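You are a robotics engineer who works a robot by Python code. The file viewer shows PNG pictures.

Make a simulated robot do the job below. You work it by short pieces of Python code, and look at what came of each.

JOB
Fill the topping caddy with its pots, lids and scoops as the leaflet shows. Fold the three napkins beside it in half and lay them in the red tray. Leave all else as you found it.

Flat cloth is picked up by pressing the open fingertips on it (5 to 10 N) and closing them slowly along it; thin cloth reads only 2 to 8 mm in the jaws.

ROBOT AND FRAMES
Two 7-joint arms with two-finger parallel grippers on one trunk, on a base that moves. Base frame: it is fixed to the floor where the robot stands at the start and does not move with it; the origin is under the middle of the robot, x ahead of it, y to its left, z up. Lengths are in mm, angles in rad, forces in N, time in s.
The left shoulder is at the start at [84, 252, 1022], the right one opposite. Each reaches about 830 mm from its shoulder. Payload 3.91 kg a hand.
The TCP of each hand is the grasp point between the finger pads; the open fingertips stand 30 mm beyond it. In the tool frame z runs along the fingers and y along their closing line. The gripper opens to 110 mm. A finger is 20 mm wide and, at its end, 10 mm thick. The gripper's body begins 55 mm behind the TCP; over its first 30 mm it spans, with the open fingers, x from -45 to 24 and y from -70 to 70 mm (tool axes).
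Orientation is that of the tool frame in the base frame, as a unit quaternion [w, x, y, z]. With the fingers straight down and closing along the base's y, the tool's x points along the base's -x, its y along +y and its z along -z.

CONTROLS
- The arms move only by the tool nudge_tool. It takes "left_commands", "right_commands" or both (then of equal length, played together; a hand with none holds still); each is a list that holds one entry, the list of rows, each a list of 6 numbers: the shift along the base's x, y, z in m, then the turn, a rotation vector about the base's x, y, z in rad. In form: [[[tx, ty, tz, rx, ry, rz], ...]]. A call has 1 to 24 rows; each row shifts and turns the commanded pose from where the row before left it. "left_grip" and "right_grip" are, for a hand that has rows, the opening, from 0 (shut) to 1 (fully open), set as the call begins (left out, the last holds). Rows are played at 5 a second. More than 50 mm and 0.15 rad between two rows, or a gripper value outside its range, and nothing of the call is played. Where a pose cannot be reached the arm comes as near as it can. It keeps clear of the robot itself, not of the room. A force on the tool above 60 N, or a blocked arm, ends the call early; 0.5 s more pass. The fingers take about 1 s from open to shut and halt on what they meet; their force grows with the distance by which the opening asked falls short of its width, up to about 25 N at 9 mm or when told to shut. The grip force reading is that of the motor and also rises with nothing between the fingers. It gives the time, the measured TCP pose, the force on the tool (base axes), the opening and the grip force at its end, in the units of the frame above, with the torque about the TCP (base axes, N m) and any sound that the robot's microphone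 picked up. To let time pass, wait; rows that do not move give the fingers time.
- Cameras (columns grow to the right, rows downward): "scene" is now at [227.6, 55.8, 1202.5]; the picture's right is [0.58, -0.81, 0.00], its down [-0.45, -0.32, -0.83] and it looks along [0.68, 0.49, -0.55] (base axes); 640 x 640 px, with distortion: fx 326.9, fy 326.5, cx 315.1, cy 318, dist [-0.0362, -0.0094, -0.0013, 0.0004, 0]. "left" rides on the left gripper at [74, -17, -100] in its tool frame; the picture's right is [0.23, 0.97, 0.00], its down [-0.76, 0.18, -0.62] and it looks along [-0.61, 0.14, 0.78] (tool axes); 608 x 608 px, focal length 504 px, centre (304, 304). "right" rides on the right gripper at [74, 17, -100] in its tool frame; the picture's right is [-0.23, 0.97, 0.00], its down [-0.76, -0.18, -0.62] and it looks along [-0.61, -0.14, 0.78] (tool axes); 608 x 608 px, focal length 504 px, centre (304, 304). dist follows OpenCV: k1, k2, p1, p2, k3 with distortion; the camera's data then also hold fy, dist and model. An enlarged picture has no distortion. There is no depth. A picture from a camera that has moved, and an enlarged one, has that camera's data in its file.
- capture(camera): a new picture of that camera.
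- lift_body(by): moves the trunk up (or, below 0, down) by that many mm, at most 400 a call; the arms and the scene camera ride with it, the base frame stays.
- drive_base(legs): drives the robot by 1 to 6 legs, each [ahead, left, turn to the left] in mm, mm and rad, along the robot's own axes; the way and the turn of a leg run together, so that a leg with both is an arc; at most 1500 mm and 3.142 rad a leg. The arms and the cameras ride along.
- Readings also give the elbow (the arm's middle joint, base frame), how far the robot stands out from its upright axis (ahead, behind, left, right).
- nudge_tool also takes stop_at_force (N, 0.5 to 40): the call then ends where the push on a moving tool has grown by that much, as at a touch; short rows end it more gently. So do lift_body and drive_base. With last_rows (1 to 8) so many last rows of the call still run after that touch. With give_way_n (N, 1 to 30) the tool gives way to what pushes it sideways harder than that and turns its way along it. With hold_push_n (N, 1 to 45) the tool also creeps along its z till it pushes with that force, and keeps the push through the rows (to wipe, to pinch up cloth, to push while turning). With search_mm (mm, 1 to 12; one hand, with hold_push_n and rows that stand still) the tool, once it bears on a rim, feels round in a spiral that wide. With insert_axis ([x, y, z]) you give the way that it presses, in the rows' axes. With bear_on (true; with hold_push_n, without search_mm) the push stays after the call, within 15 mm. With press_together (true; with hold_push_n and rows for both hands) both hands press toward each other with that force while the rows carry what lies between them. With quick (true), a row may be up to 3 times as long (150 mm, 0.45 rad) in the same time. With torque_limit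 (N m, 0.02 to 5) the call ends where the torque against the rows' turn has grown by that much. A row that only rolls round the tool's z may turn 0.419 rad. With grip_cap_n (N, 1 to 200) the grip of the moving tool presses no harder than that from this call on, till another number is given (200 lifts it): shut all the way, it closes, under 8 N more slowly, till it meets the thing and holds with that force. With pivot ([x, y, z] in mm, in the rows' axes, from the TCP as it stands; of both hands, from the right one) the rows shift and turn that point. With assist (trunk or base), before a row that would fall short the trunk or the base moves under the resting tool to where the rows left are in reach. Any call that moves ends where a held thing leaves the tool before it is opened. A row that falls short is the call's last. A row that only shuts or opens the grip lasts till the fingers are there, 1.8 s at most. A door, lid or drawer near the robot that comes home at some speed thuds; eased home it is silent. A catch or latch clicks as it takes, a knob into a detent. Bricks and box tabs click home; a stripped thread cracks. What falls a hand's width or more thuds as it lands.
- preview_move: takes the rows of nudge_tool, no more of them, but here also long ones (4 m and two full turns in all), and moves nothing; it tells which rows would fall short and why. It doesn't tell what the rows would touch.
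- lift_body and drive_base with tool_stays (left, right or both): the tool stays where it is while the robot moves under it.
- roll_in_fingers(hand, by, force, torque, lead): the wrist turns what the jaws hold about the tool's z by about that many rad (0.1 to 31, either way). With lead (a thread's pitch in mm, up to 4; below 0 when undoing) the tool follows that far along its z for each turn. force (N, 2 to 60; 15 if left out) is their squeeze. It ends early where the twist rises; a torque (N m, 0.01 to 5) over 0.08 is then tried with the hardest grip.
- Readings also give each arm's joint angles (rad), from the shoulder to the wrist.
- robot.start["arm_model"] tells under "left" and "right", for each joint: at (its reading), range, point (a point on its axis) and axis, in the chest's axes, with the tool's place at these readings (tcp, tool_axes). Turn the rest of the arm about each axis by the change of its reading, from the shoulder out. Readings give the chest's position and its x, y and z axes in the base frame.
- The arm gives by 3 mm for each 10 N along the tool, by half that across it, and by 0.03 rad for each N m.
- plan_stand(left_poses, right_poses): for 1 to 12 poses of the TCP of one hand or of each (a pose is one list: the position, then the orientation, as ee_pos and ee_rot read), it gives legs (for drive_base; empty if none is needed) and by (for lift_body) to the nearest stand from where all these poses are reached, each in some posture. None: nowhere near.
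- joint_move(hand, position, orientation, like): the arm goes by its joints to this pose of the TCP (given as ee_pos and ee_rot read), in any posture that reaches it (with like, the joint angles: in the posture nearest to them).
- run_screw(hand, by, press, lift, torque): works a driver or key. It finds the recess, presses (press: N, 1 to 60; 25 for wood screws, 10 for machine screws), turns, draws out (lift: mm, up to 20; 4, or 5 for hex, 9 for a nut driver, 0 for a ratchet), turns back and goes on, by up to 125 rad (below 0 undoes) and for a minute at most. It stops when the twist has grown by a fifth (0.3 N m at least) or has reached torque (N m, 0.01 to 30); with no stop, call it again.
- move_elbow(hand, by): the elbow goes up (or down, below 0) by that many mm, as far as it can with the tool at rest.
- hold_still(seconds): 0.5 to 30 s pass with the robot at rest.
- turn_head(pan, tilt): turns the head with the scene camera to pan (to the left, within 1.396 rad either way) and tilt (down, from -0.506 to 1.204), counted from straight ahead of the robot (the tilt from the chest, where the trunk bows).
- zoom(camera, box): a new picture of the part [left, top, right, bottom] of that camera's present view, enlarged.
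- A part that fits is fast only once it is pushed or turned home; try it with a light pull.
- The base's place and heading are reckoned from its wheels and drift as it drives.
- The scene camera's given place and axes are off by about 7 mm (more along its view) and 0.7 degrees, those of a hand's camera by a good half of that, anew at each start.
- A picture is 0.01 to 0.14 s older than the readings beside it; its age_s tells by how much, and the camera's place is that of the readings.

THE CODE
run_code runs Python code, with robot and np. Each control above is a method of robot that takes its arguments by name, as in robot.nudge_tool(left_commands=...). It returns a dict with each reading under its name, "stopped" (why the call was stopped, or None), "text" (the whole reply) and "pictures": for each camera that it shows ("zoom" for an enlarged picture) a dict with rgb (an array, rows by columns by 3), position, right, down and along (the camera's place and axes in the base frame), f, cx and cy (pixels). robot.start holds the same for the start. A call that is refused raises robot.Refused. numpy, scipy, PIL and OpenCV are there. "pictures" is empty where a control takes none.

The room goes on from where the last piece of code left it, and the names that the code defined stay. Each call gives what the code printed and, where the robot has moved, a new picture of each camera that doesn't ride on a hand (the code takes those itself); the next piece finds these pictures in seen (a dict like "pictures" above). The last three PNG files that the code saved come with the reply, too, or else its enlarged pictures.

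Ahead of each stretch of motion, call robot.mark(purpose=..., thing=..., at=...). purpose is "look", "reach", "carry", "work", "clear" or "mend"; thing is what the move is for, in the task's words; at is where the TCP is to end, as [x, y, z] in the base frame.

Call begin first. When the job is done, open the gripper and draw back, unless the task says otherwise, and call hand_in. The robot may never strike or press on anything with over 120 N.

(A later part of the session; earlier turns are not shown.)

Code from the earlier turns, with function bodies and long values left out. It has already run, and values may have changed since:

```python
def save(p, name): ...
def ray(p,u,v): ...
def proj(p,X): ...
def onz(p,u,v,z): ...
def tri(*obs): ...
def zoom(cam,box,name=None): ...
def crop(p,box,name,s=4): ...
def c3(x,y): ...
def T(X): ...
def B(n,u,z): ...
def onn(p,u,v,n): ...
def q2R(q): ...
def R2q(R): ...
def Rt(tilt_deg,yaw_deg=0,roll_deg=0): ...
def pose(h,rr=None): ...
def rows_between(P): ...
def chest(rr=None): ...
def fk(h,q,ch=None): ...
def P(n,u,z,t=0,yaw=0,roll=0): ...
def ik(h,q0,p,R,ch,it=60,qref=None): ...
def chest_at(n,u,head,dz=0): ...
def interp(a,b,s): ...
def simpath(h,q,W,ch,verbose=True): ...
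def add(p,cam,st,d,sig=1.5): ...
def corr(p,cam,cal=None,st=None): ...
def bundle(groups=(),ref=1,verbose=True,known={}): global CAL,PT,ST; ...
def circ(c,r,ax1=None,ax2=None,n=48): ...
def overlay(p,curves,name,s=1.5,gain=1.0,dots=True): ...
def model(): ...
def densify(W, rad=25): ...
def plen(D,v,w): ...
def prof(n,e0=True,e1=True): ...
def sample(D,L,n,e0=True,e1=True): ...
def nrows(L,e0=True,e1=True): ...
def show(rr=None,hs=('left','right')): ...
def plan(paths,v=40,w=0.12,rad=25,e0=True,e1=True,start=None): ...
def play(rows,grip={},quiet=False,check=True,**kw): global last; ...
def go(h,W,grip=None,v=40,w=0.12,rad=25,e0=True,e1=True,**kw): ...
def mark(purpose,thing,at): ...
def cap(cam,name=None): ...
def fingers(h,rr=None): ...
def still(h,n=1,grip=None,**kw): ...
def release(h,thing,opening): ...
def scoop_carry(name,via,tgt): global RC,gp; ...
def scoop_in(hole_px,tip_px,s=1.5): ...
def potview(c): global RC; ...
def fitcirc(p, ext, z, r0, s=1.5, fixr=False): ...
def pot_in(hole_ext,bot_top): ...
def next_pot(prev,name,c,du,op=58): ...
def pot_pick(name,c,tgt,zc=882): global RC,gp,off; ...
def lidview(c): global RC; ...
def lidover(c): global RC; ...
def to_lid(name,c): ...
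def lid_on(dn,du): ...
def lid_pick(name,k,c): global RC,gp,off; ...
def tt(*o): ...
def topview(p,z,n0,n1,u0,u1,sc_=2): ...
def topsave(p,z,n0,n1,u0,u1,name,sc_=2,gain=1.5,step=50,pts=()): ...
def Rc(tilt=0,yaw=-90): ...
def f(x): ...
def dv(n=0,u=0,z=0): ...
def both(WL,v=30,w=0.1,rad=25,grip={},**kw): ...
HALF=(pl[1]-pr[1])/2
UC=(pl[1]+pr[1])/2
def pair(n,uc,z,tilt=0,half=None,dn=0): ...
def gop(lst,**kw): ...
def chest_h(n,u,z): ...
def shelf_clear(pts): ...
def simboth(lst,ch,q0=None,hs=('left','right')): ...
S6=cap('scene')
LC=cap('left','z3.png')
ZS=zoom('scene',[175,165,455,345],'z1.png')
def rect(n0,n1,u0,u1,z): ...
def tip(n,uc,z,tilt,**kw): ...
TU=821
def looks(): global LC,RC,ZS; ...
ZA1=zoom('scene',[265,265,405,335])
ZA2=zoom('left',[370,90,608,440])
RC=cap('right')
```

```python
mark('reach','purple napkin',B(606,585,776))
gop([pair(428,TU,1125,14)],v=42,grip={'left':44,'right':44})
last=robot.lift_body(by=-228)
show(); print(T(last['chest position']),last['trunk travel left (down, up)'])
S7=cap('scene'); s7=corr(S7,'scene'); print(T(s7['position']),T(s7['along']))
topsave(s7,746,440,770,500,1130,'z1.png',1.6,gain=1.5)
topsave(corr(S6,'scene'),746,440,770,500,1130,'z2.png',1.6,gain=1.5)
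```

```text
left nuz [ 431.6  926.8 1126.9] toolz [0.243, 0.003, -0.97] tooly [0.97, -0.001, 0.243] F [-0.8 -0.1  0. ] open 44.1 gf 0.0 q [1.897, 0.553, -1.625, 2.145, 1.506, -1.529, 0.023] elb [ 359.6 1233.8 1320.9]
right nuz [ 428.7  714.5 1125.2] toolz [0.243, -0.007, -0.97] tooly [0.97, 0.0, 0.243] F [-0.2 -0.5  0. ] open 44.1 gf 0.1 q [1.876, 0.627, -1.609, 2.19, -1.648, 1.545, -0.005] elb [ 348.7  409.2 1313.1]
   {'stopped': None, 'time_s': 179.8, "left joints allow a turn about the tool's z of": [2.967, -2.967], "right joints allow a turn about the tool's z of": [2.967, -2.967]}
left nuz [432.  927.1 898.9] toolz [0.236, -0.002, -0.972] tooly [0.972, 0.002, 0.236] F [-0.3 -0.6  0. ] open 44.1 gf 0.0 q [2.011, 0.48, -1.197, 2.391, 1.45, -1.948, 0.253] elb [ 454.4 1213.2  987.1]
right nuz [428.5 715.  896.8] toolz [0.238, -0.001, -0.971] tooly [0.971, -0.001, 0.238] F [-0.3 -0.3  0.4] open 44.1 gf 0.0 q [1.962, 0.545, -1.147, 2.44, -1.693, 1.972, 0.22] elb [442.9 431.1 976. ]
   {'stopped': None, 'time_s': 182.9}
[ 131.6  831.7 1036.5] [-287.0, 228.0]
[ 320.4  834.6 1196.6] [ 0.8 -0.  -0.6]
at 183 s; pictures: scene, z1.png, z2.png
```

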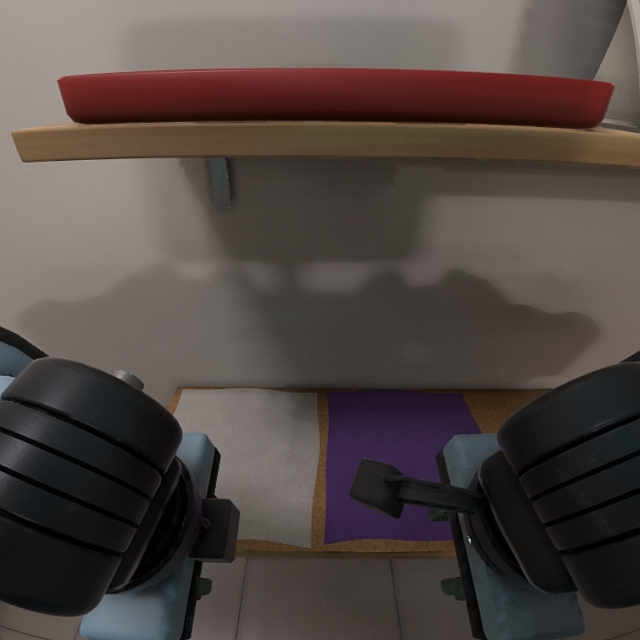

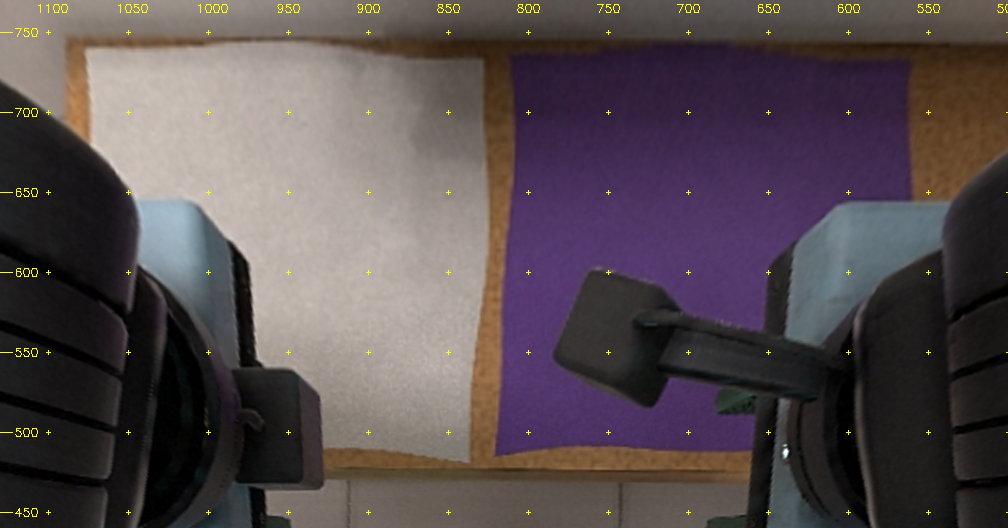

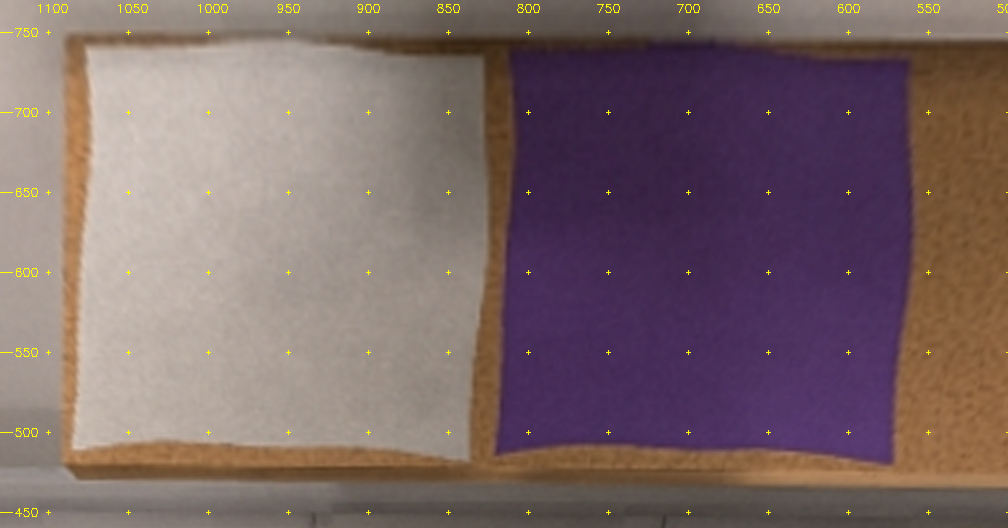

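```python
def hover(gl,gr):
    global LC,RC,ZS
    rows=plan({'left':[(B(gl[0]-30,gl[1],845),Rc(3)),(B(*gl,790),Rc())],'right':[(B(gr[0]-30,gr[1],845),Rc(3)),(B(*gr,788),Rc())]},v=38,w=0.14,rad=30)
    play(rows)
    LC=cap('left'); RC=cap('right'); s=corr(cap('scene'),'scene')
    uv=proj(s,B(608,(gl[1]+gr[1])/2,746)); ZS=zoom('scene',[int(uv[0]-135),int(uv[1]-110),int(uv[0]+135),min(640,int(uv[1]+130))])
    overlay(corr(ZS,'scene'),fingers('left')+fingers('right'),'z3.png',gain=1.8,s=1.6)
    overlay(corr(LC,'left'),[circ(B(*gl,748),1,n=4)],'z1.png',s=1,gain=1.4); overlay(corr(RC,'right'),[circ(B(*gr,746),1,n=4)],'z2.png',s=1,gain=1.4)
gl=np.array([613.5,793.]); gr=np.array([607.5,581.])
hover(gl,gr)
```

```text
left nuz [613.7 792.9 789.1] toolz [-0.002, 0.006, -1.0] tooly [1.0, -0.003, -0.002] F [-0.1  0.  -0.2] open 44.1 gf 0.1 q [2.007, 0.045, -1.485, 1.264, 1.393, -1.602, -0.363] elb [ 478.  1068.6  977. ]
right nuz [606.7 580.1 788.3] toolz [0.001, -0.002, -1.0] tooly [1.0, 0.001, 0.001] F [-0.  -0.5  0. ] open 44.1 gf 0.1 q [1.918, 0.812, -1.377, 1.73, -1.74, 1.609, -0.674] elb [391.9 358.9 972. ]
   {'stopped': None, 'time_s': 185.9, "left joints allow a turn about the tool's z of": [2.618, -3.491], "right joints allow a turn about the tool's z of": [3.665, -2.269]}
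at 186 s; pictures: scene, z3.png, z1.png, z2.png
```

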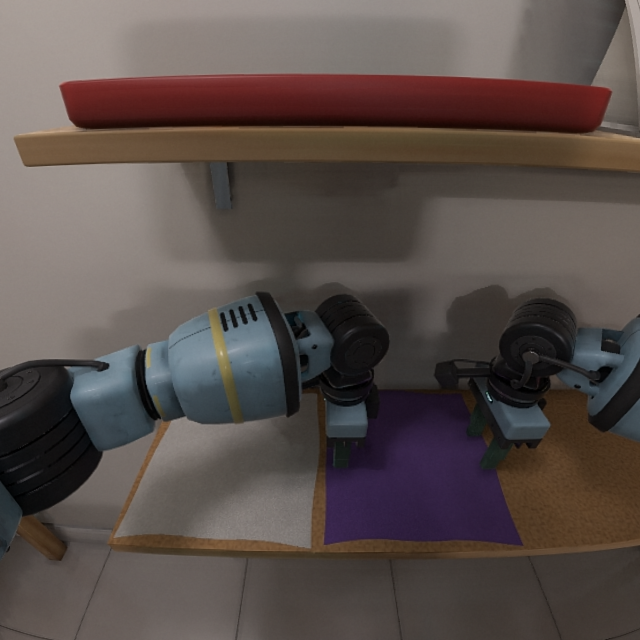

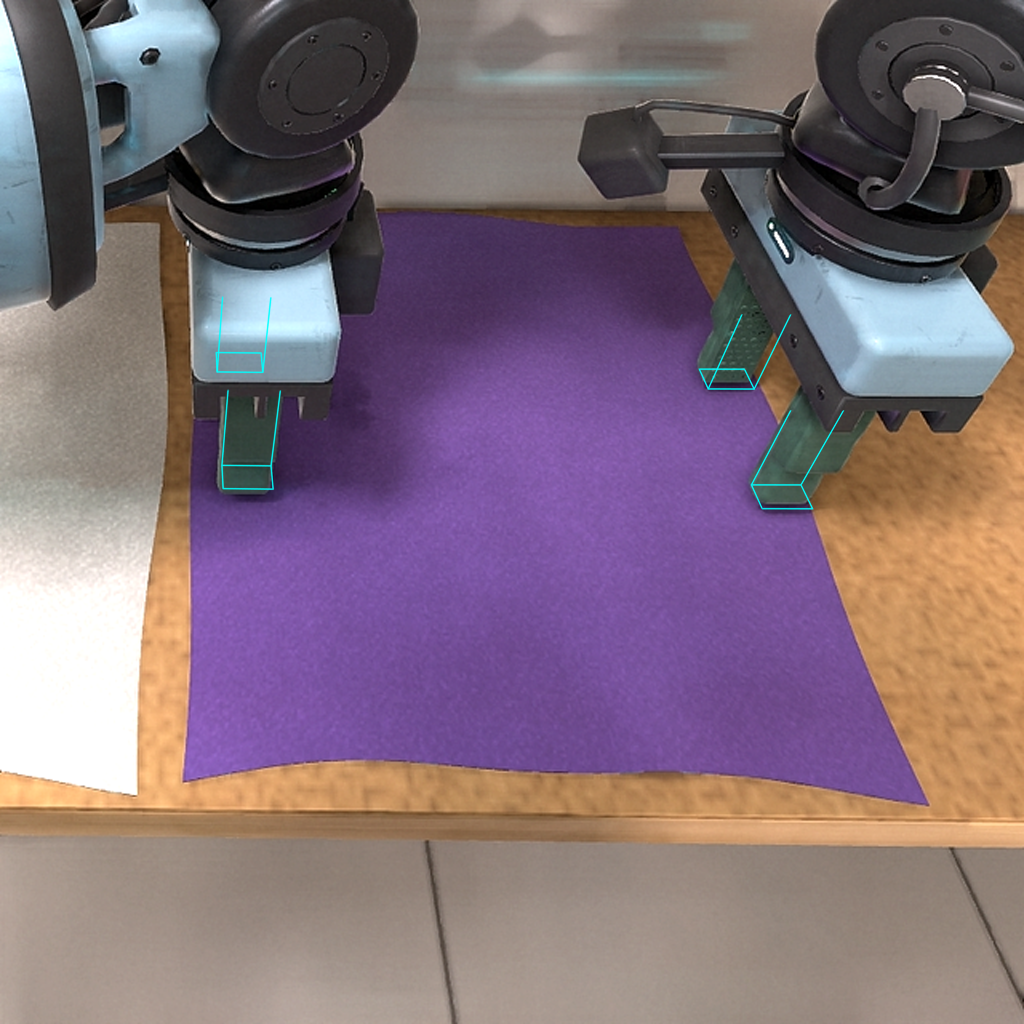

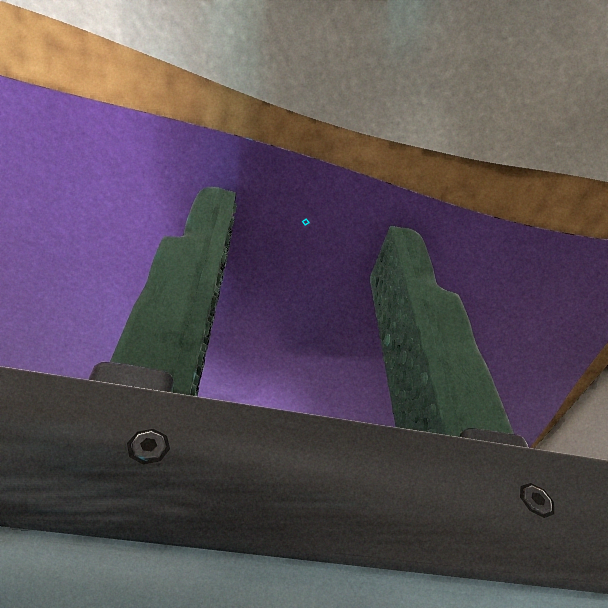

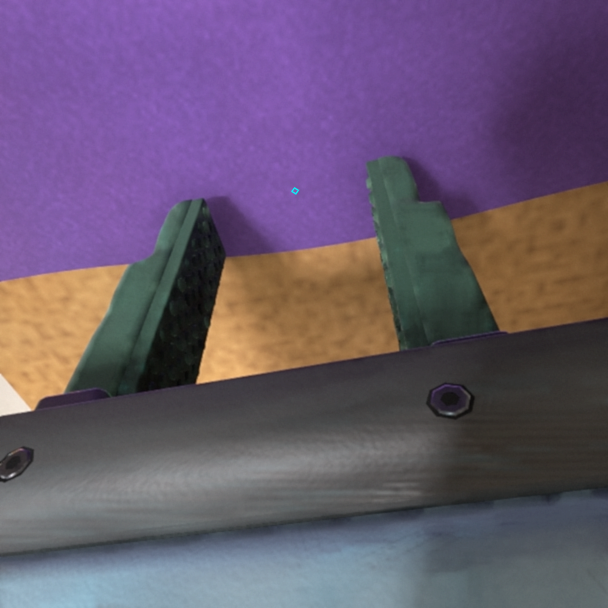

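```python
def pinch(name,dl=(0,0),dr=(0,0)):
    global LC,RC,ZS,HALF,UC
    mark('work',name,B(*gr,776))
    play({'left':[dv(*dl,-4),dv(0,0,-2)]+[dv()]*5,'right':[dv(*dr,-4),dv(0,0,-2)]+[dv()]*5},check=False,hold_push_n=7)
    assert min(last['left_force'][2],last['right_force'][2])>4
    play({'left':[dv()]*8,'right':[dv()]*8},{'left':0,'right':0},check=False,hold_push_n=7,grip_cap_n=7.5)
    pl=T(pose('left')[0]); pr=T(pose('right')[0]); HALF=(pl[1]-pr[1])/2; UC=(pl[1]+pr[1])/2
    LC=cap('left','z1.png'); RC=cap('right','z2.png'); s=corr(cap('scene'),'scene')
    uv=proj(s,B(608,UC,746)); ZS=zoom('scene',[int(uv[0]-135),int(uv[1]-110),int(uv[0]+135),min(640,int(uv[1]+130))]); overlay(ZS,[],'z3.png',gain=1.8)
pinch('purple napkin',dr=(0.5,0.5))
```

```text
left nuz [613.6 792.9 778.5] toolz [-0.0, 0.007, -1.0] tooly [1.0, -0.004, -0.0] F [-0.1  1.2  7. ] open 44.1 gf 0.2 q [1.988, 0.042, -1.492, 1.253, 1.377, -1.588, -0.37] elb [ 476.9 1067.9  970. ]
right nuz [607.5 581.4 776.8] toolz [-0.002, -0.004, -1.0] tooly [1.0, 0.003, -0.002] F [ 0.5 -1.3  6.3] open 43.8 gf 0.0 q [1.901, 0.803, -1.384, 1.714, -1.756, 1.593, -0.681] elb [392.6 360.9 965.9]
   {'stopped': None, 'time_s': 187.4, "left joints allow a turn about the tool's z of": [2.618, -3.665], "right joints allow a turn about the tool's z of": [3.665, -2.269]}
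left nuz [613.1 792.6 778.5] toolz [0.005, 0.006, -1.0] tooly [1.0, -0.007, 0.005] F [-0.5  1.   8.6] open 2.3 gf 6.7 q [1.986, 0.042, -1.491, 1.258, 1.37, -1.588, -0.37] elb [ 476.9 1067.9  970. ]
right nuz [607.2 581.8 776.7] toolz [-0.002, -0.007, -1.0] tooly [1.0, 0.004, -0.002] F [ 0.5 -1.1  5.5] open 10.7 gf 8.9 q [1.899, 0.801, -1.382, 1.714, -1.758, 1.597, -0.681] elb [392.9 361.9 966.2]
   {'stopped': None, 'time_s': 192.0, "left joints allow a turn about the tool's z of": [2.618, -3.665], "right joints allow a turn about the tool's z of": [3.665, -2.269]}
at 192 s; pictures: scene, z1.png, z2.png, z3.png
```

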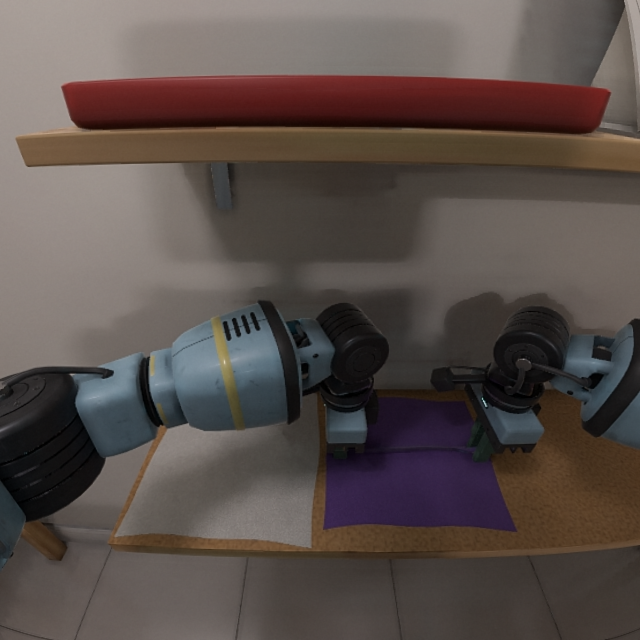

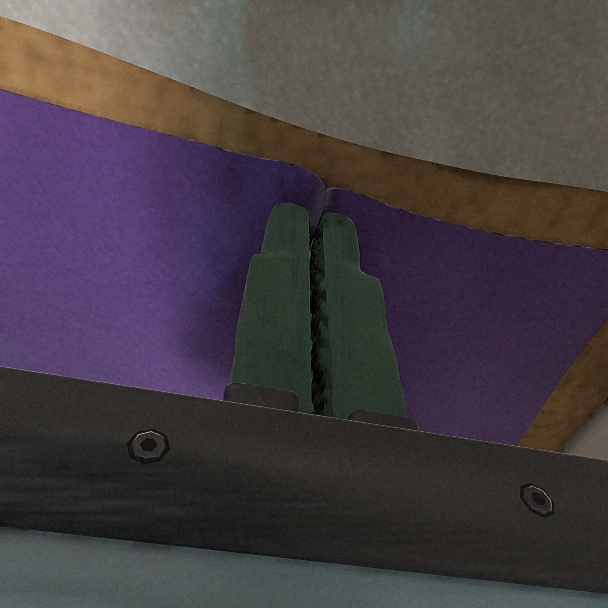

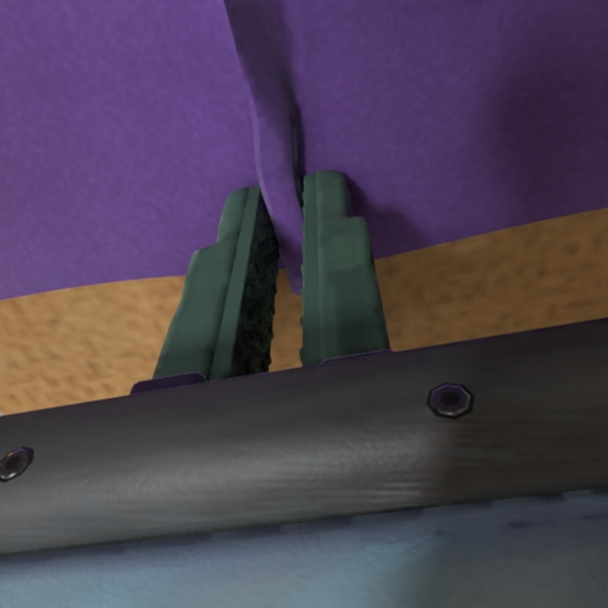

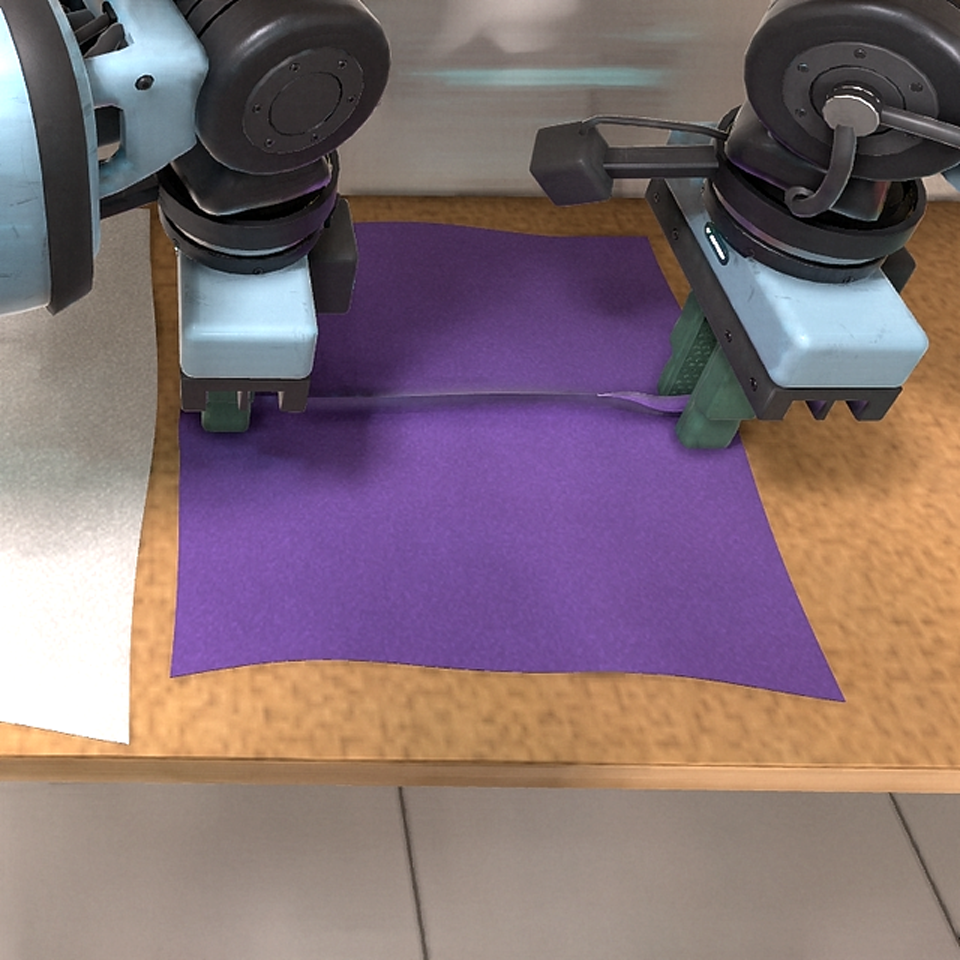

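```python
play({'left':[dv()]*3,'right':[dv()]*3},{'left':0,'right':0},check=False,grip_cap_n=20)
RC=cap('right','z2.png')
```

```text
left nuz [613.1 792.6 778.6] toolz [0.005, 0.006, -1.0] tooly [1.0, 0.0, 0.005] F [0.5 0.5 5.7] open 2.0 gf 25.0 q [1.988, 0.042, -1.491, 1.26, 1.368, -1.588, -0.361] elb [ 476.9 1067.9  970. ]
right nuz [607.2 581.7 776.7] toolz [-0.002, -0.007, -1.0] tooly [1.0, 0.004, -0.002] F [-0.4  0.1  6.1] open 9.9 gf 16.4 q [1.899, 0.801, -1.382, 1.716, -1.759, 1.595, -0.681] elb [392.5 361.  965.9]
   {'stopped': None, 'time_s': 192.7, "left joints allow a turn about the tool's z of": [2.618, -3.665], "right joints allow a turn about the tool's z of": [3.665, -2.269]}
at 193 s; pictures: scene, z2.png
```

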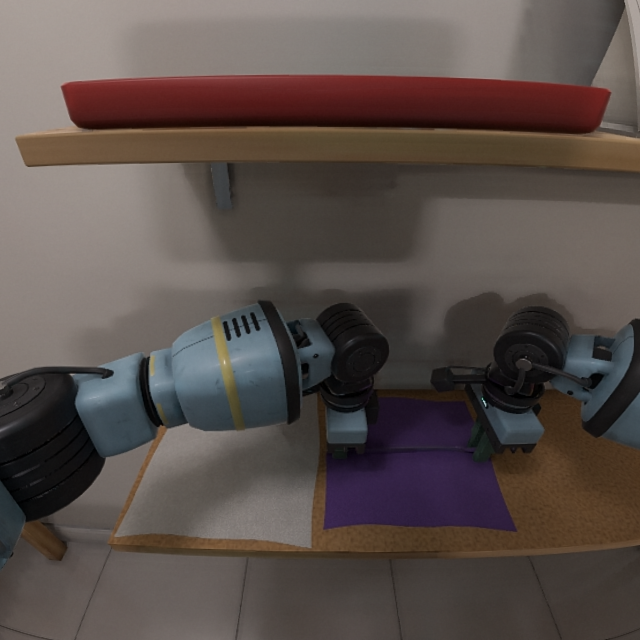

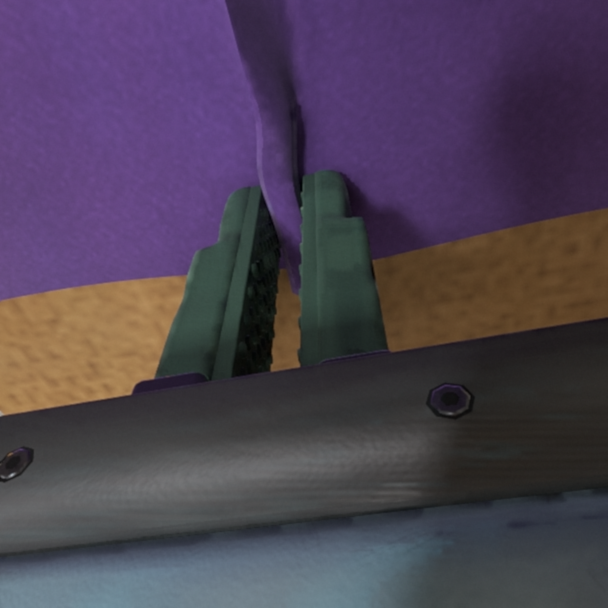

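```python
mark('work','purple napkin',B(595,581,870))
gop([pair(608.5,UC,830,0,dn=1)],v=16,grip={'left':0,'right':0},grip_cap_n=200)
LC=cap('left','z1.png'); RC=cap('right','z2.png'); ZS=zoom('scene',[280,320,550,560]); overlay(ZS,[],'z3.png',gain=1.8)
```

```text
left nuz [612.3 793.2 829.5] toolz [-0.003, -0.002, -1.0] tooly [1.0, 0.0, -0.003] F [ 0.  -0.2  0. ] open 2.0 gf 25.0 q [2.051, 0.051, -1.424, 1.285, 1.422, -1.67, -0.351] elb [ 479.8 1071.2  992.9]
right nuz [607.8 580.8 827.1] toolz [-0.001, 0.002, -1.0] tooly [1.0, -0.004, -0.001] F [ 0.  -0.3 -0.1] open 9.9 gf 16.3 q [1.97, 0.808, -1.332, 1.733, -1.688, 1.684, -0.665] elb [395.  359.1 985.1]
   {'stopped': None, 'time_s': 194.9, "left joints allow a turn about the tool's z of": [2.618, -3.491], "right joints allow a turn about the tool's z of": [3.665, -2.269]}
at 195 s; pictures: scene, z1.png, z2.png, z3.png
```

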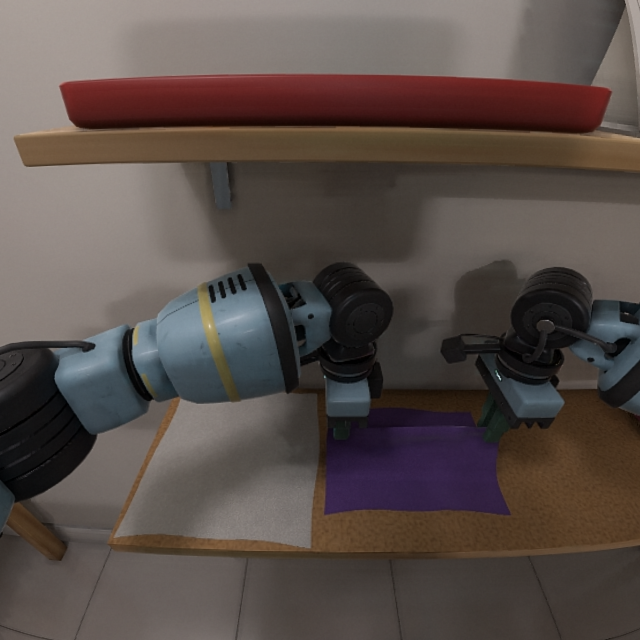

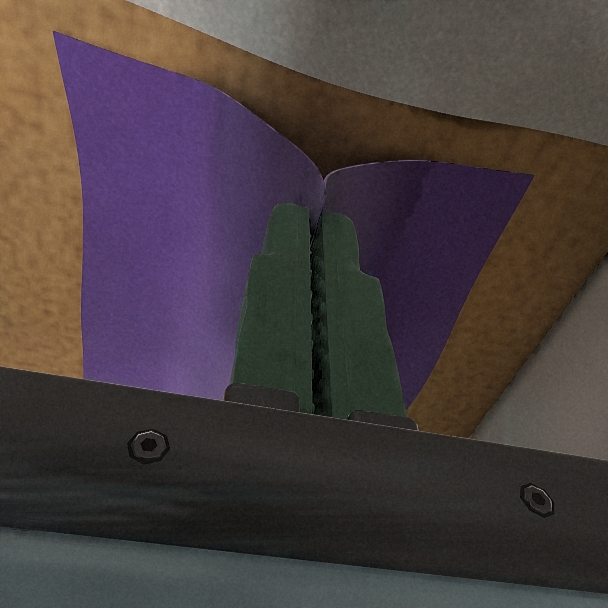

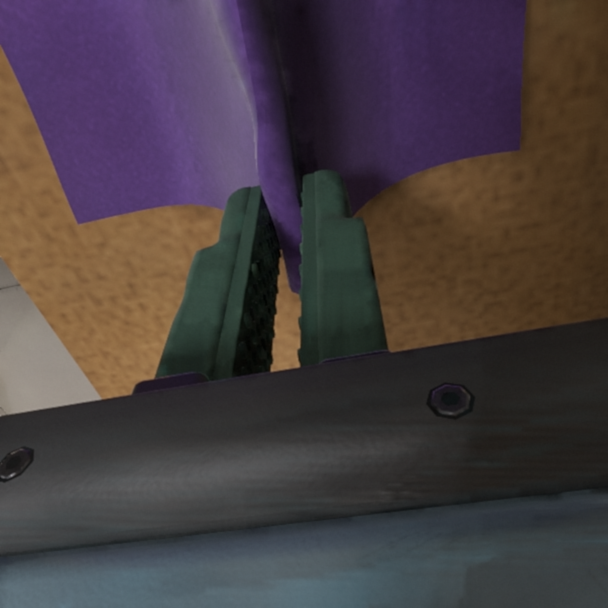

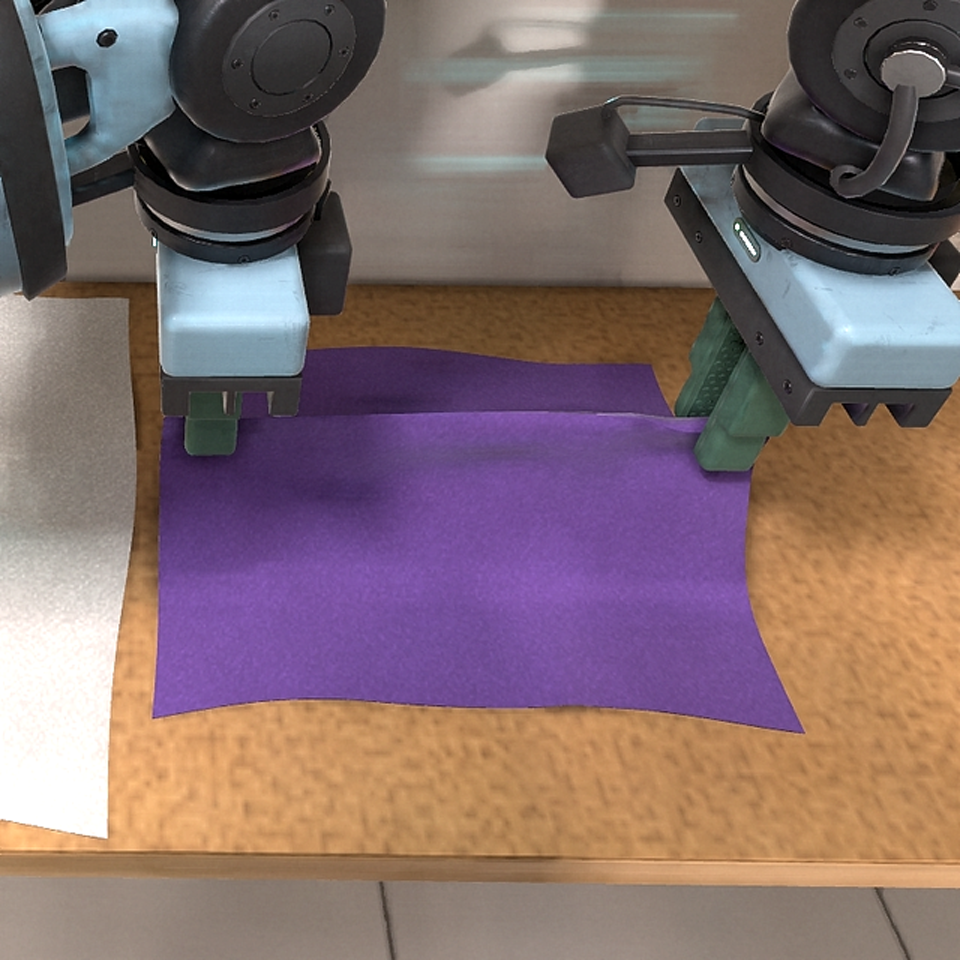

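```python
mark('carry','purple napkin',B(555,714,1240))
gop([pair(598,UC,880,6,dn=1),pair(560,UC,900,13,dn=0.5),pair(505,UC+25,915,16),pair(436,TU,930,18)],v=26,rad=20,grip={'left':0,'right':0},grip_cap_n=200)
LC=cap('left','z1.png'); RC=cap('right','z2.png')
```

```text
left nuz [439.8 926.6 931. ] toolz [0.309, 0.001, -0.951] tooly [0.951, -0.005, 0.309] F [ 0.  -1.   0.4] open 2.0 gf 25.4 q [2.337, 0.534, -1.405, 2.384, 1.552, -1.724, 0.264] elb [ 443.9 1227.2 1082.9]
right nuz [435.6 715.6 930.3] toolz [0.308, -0.001, -0.951] tooly [0.951, 0.001, 0.308] F [-0.3 -0.3  0.2] open 9.9 gf 16.6 q [2.306, 0.606, -1.367, 2.435, -1.588, 1.747, 0.241] elb [ 434.4  414.6 1073.1]
   {'stopped': None, 'time_s': 198.1, "left joints allow a turn about the tool's z of": [3.142, -2.618], "right joints allow a turn about the tool's z of": [2.793, -3.142]}
at 198 s; pictures: scene, z1.png, z2.png
```

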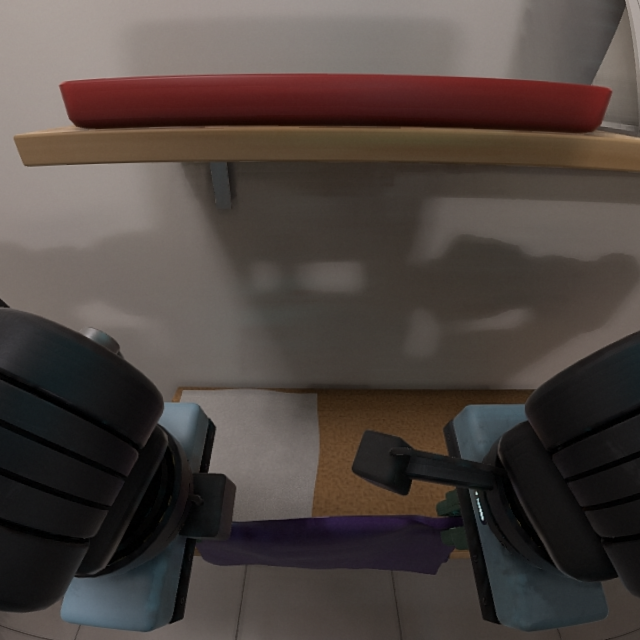

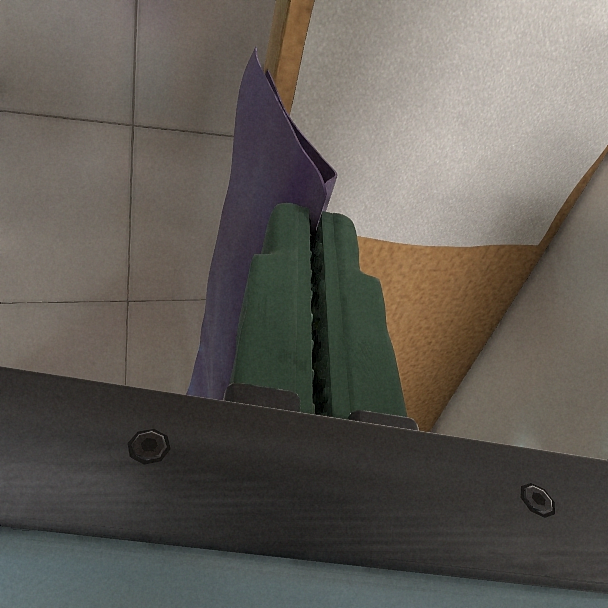

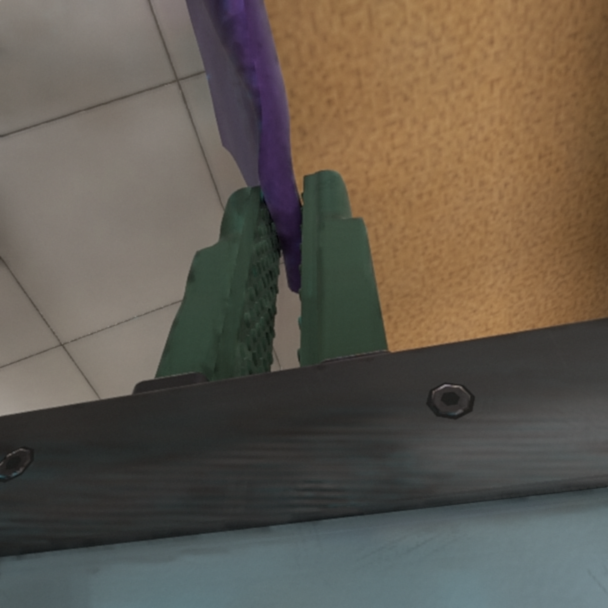

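```python
last=robot.lift_body(by=228); show()
assert not last['stopped'] and T(pose('right')[0])[0]<445
gop([pair(436,TU,1375,28),tip(600,TU,1352,28),tip(677,TU,1340,28),tip(677,TU,1312,28)],v=30,rad=[25,30,14])
last=robot.hold_still(seconds=0.6)
looks()
```

```text
left nuz [ 440.8  926.9 1157.4] toolz [0.303, 0.002, -0.953] tooly [0.953, -0.007, 0.303] F [-0.4 -0.4  0. ] open 2.0 gf 25.0 q [1.709, 0.534, -1.333, 2.14, 1.405, -1.777, -0.017] elb [ 368.4 1228.4 1274. ]
right nuz [ 437.4  716.2 1155.6] toolz [0.306, 0.003, -0.952] tooly [0.952, 0.002, 0.306] F [-0.2 -0.5 -0.3] open 9.9 gf 16.3 q [1.682, 0.6, -1.304, 2.189, -1.742, 1.784, -0.037] elb [ 358.1  416.1 1266.1]
   {'stopped': None, 'time_s': 201.7}
left nuz [ 665.2  926.6 1342.8] toolz [0.473, 0.0, -0.881] tooly [0.881, 0.001, 0.473] F [-0.7 -0.5  0.1] open 2.0 gf 25.7 q [2.136, 0.22, -1.532, 1.028, 1.513, -1.567, -0.763] elb [ 367.8 1127.9 1402.1]
right nuz [ 662.3  715.  1340.8] toolz [0.476, -0.0, -0.879] tooly [0.879, 0.001, 0.476] F [-0.4 -0.2  0.2] open 9.9 gf 16.1 q [2.119, 0.29, -1.504, 1.1, -1.653, 1.58, -0.764] elb [ 366.   513.6 1396.1]
   {'stopped': None, 'time_s': 206.4, "left joints allow a turn about the tool's z of": [2.094, -3.665], "right joints allow a turn about the tool's z of": [3.665, -2.094]}
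at 208 s; pictures: scene, z1.png, z2.png, z3.png
```

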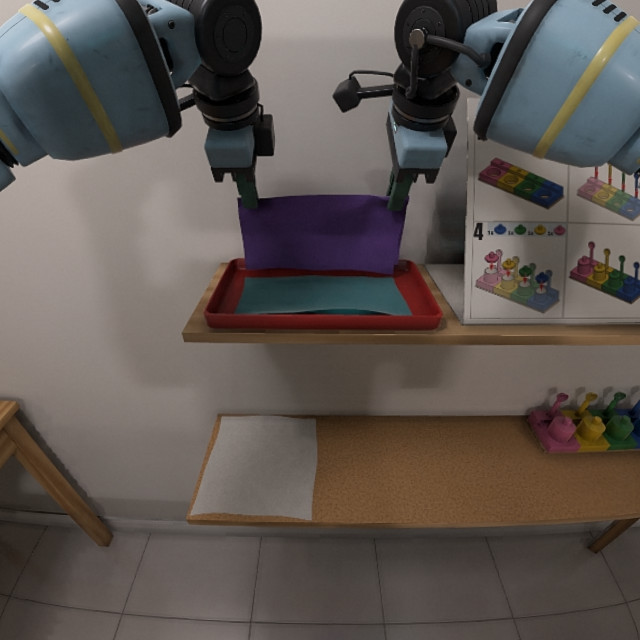

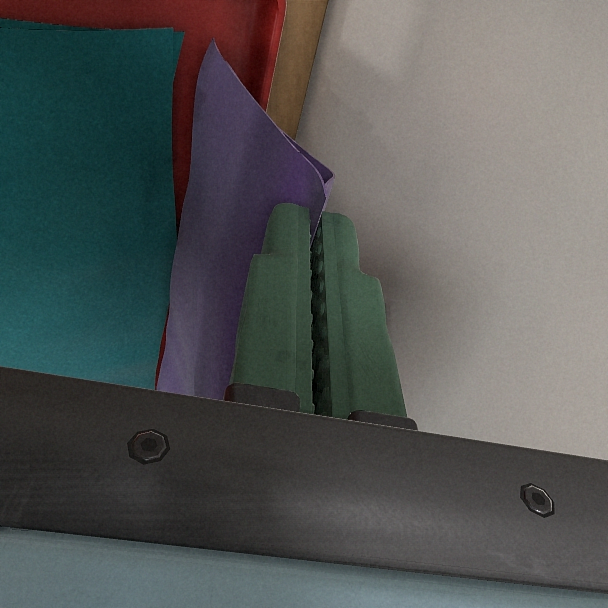

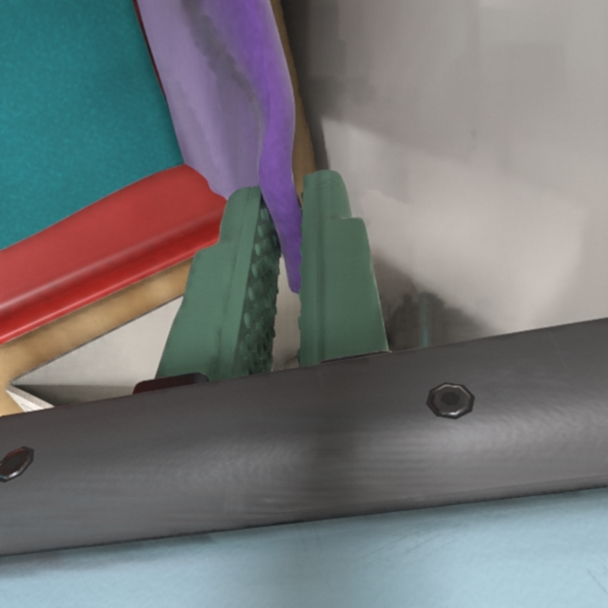

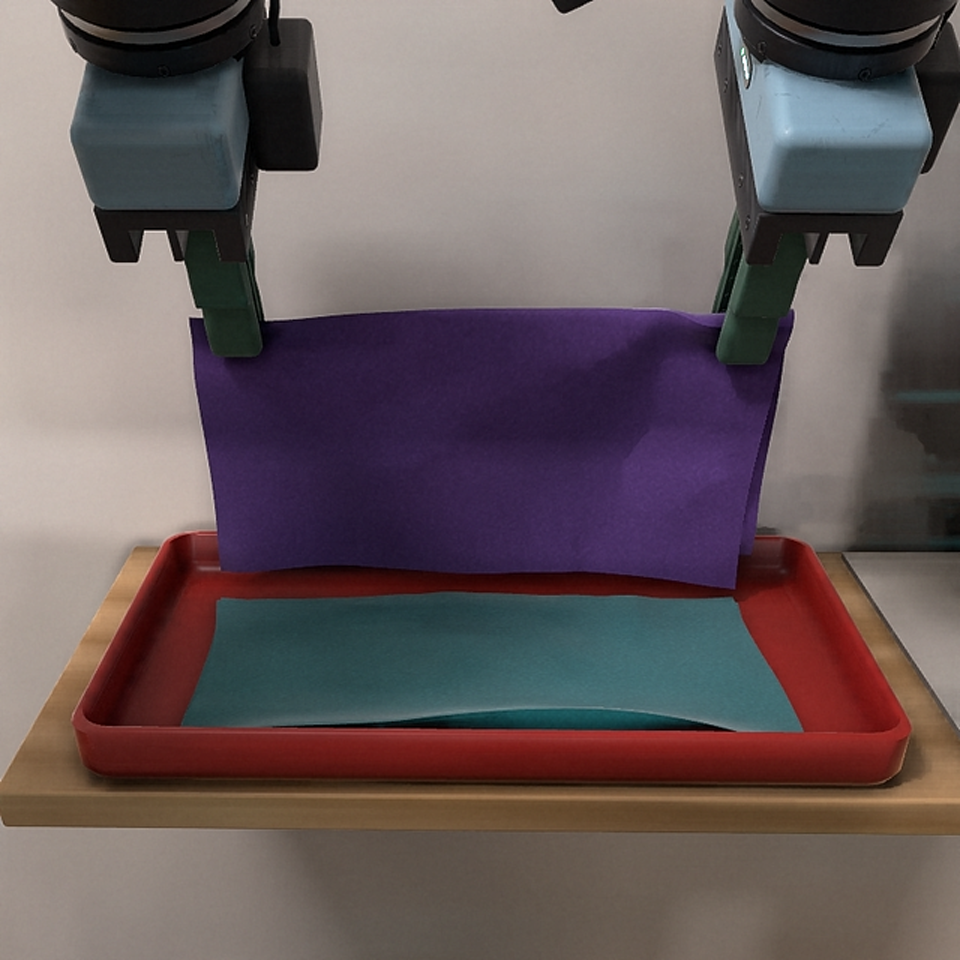

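```python
gop([tip(675,TU,1307,28),tip(669,TU,1301,28),tip(656,TU,1292,29),tip(627,TU,1264,32)],v=11,rad=4)
looks()
```

```text
left nuz [ 614.4  926.5 1290.5] toolz [0.528, -0.003, -0.849] tooly [0.849, 0.003, 0.528] F [-0.1 -0.9  0. ] open 2.0 gf 25.0 q [2.084, 0.401, -1.546, 1.497, 1.422, -1.517, -0.469] elb [ 362.1 1186.5 1381.1]
right nuz [ 610.8  715.6 1289.1] toolz [0.524, 0.0, -0.851] tooly [0.851, -0.001, 0.524] F [-0.4 -0.6  0. ] open 9.9 gf 15.7 q [2.086, 0.461, -1.55, 1.541, -1.712, 1.517, -0.487] elb [ 355.3  459.4 1379.2]
   {'stopped': None, 'time_s': 210.0, "left joints allow a turn about the tool's z of": [2.443, -3.491], "right joints allow a turn about the tool's z of": [3.491, -2.443]}
at 210 s; pictures: scene, z1.png, z2.png, z3.png
```

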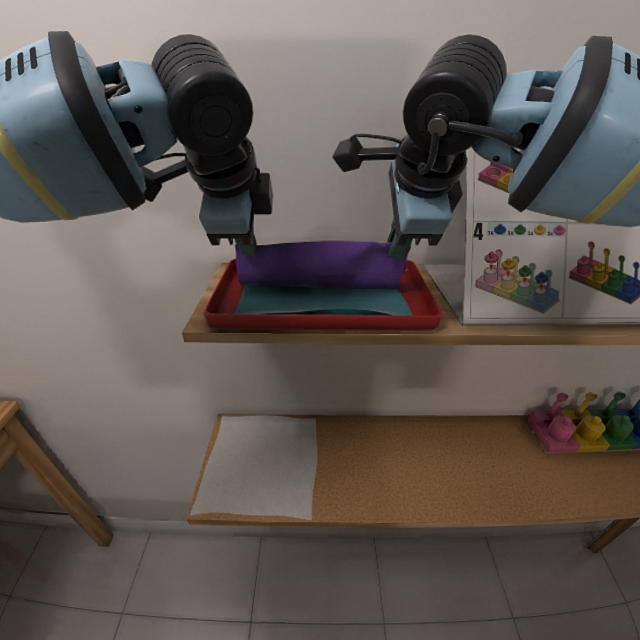

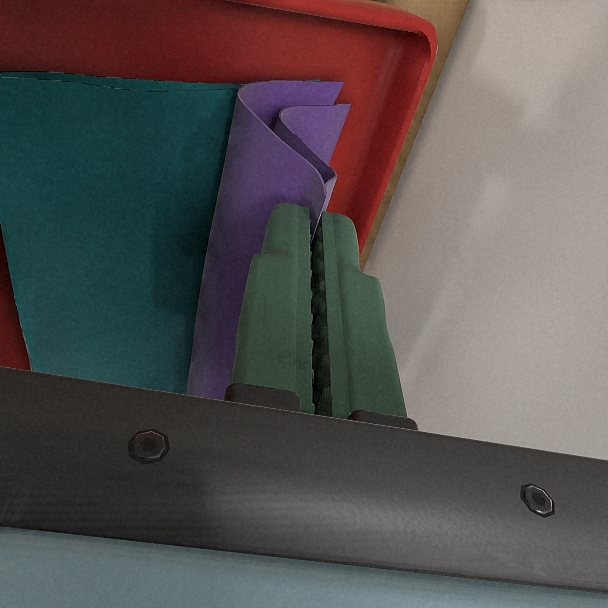

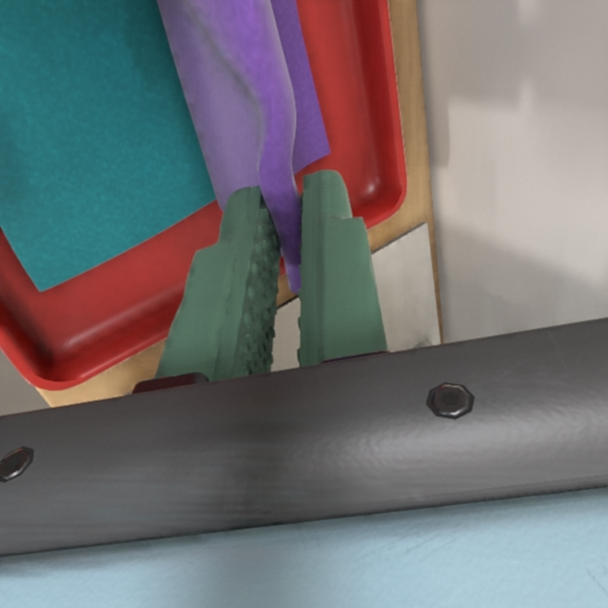

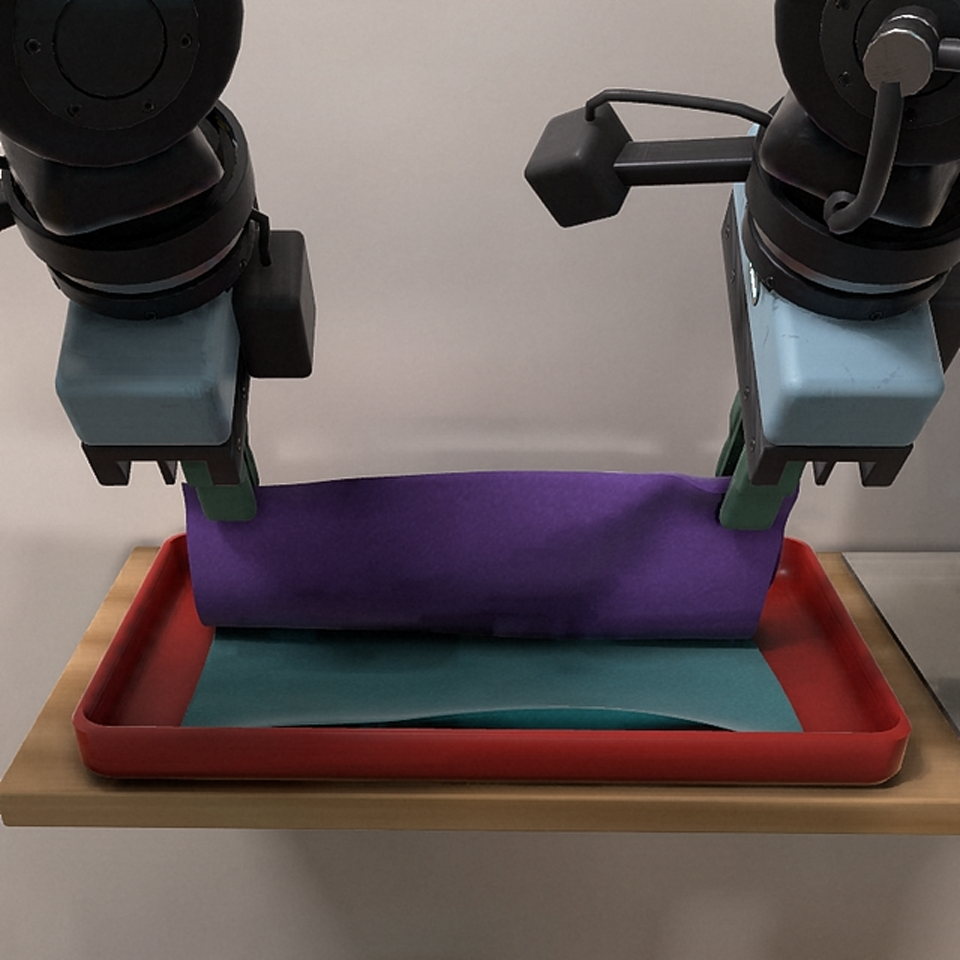

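```python
gop([tip(595,TU,1235,35),tip(570,TU,1214,36)],v=12,rad=8)
looks()
```

```text
left nuz [ 554.7  926.3 1240.3] toolz [0.591, 0.002, -0.806] tooly [0.806, 0.0, 0.591] F [-0.1 -0.6  0.2] open 2.0 gf 24.8 q [2.059, 0.511, -1.595, 1.874, 1.302, -1.496, -0.194] elb [ 353.8 1220.9 1368. ]
right nuz [ 552.   715.9 1238.6] toolz [0.595, 0.002, -0.804] tooly [0.804, -0.001, 0.595] F [-0.3  0.1  0.2] open 9.9 gf 15.8 q [2.047, 0.579, -1.583, 1.923, -1.852, 1.494, -0.215] elb [ 345.2  422.7 1361.1]
   {'stopped': None, 'time_s': 212.3, "left joints allow a turn about the tool's z of": [2.793, -3.491], "right joints allow a turn about the tool's z of": [3.491, -2.793]}
at 212 s; pictures: scene, z1.png, z2.png, z3.png
```

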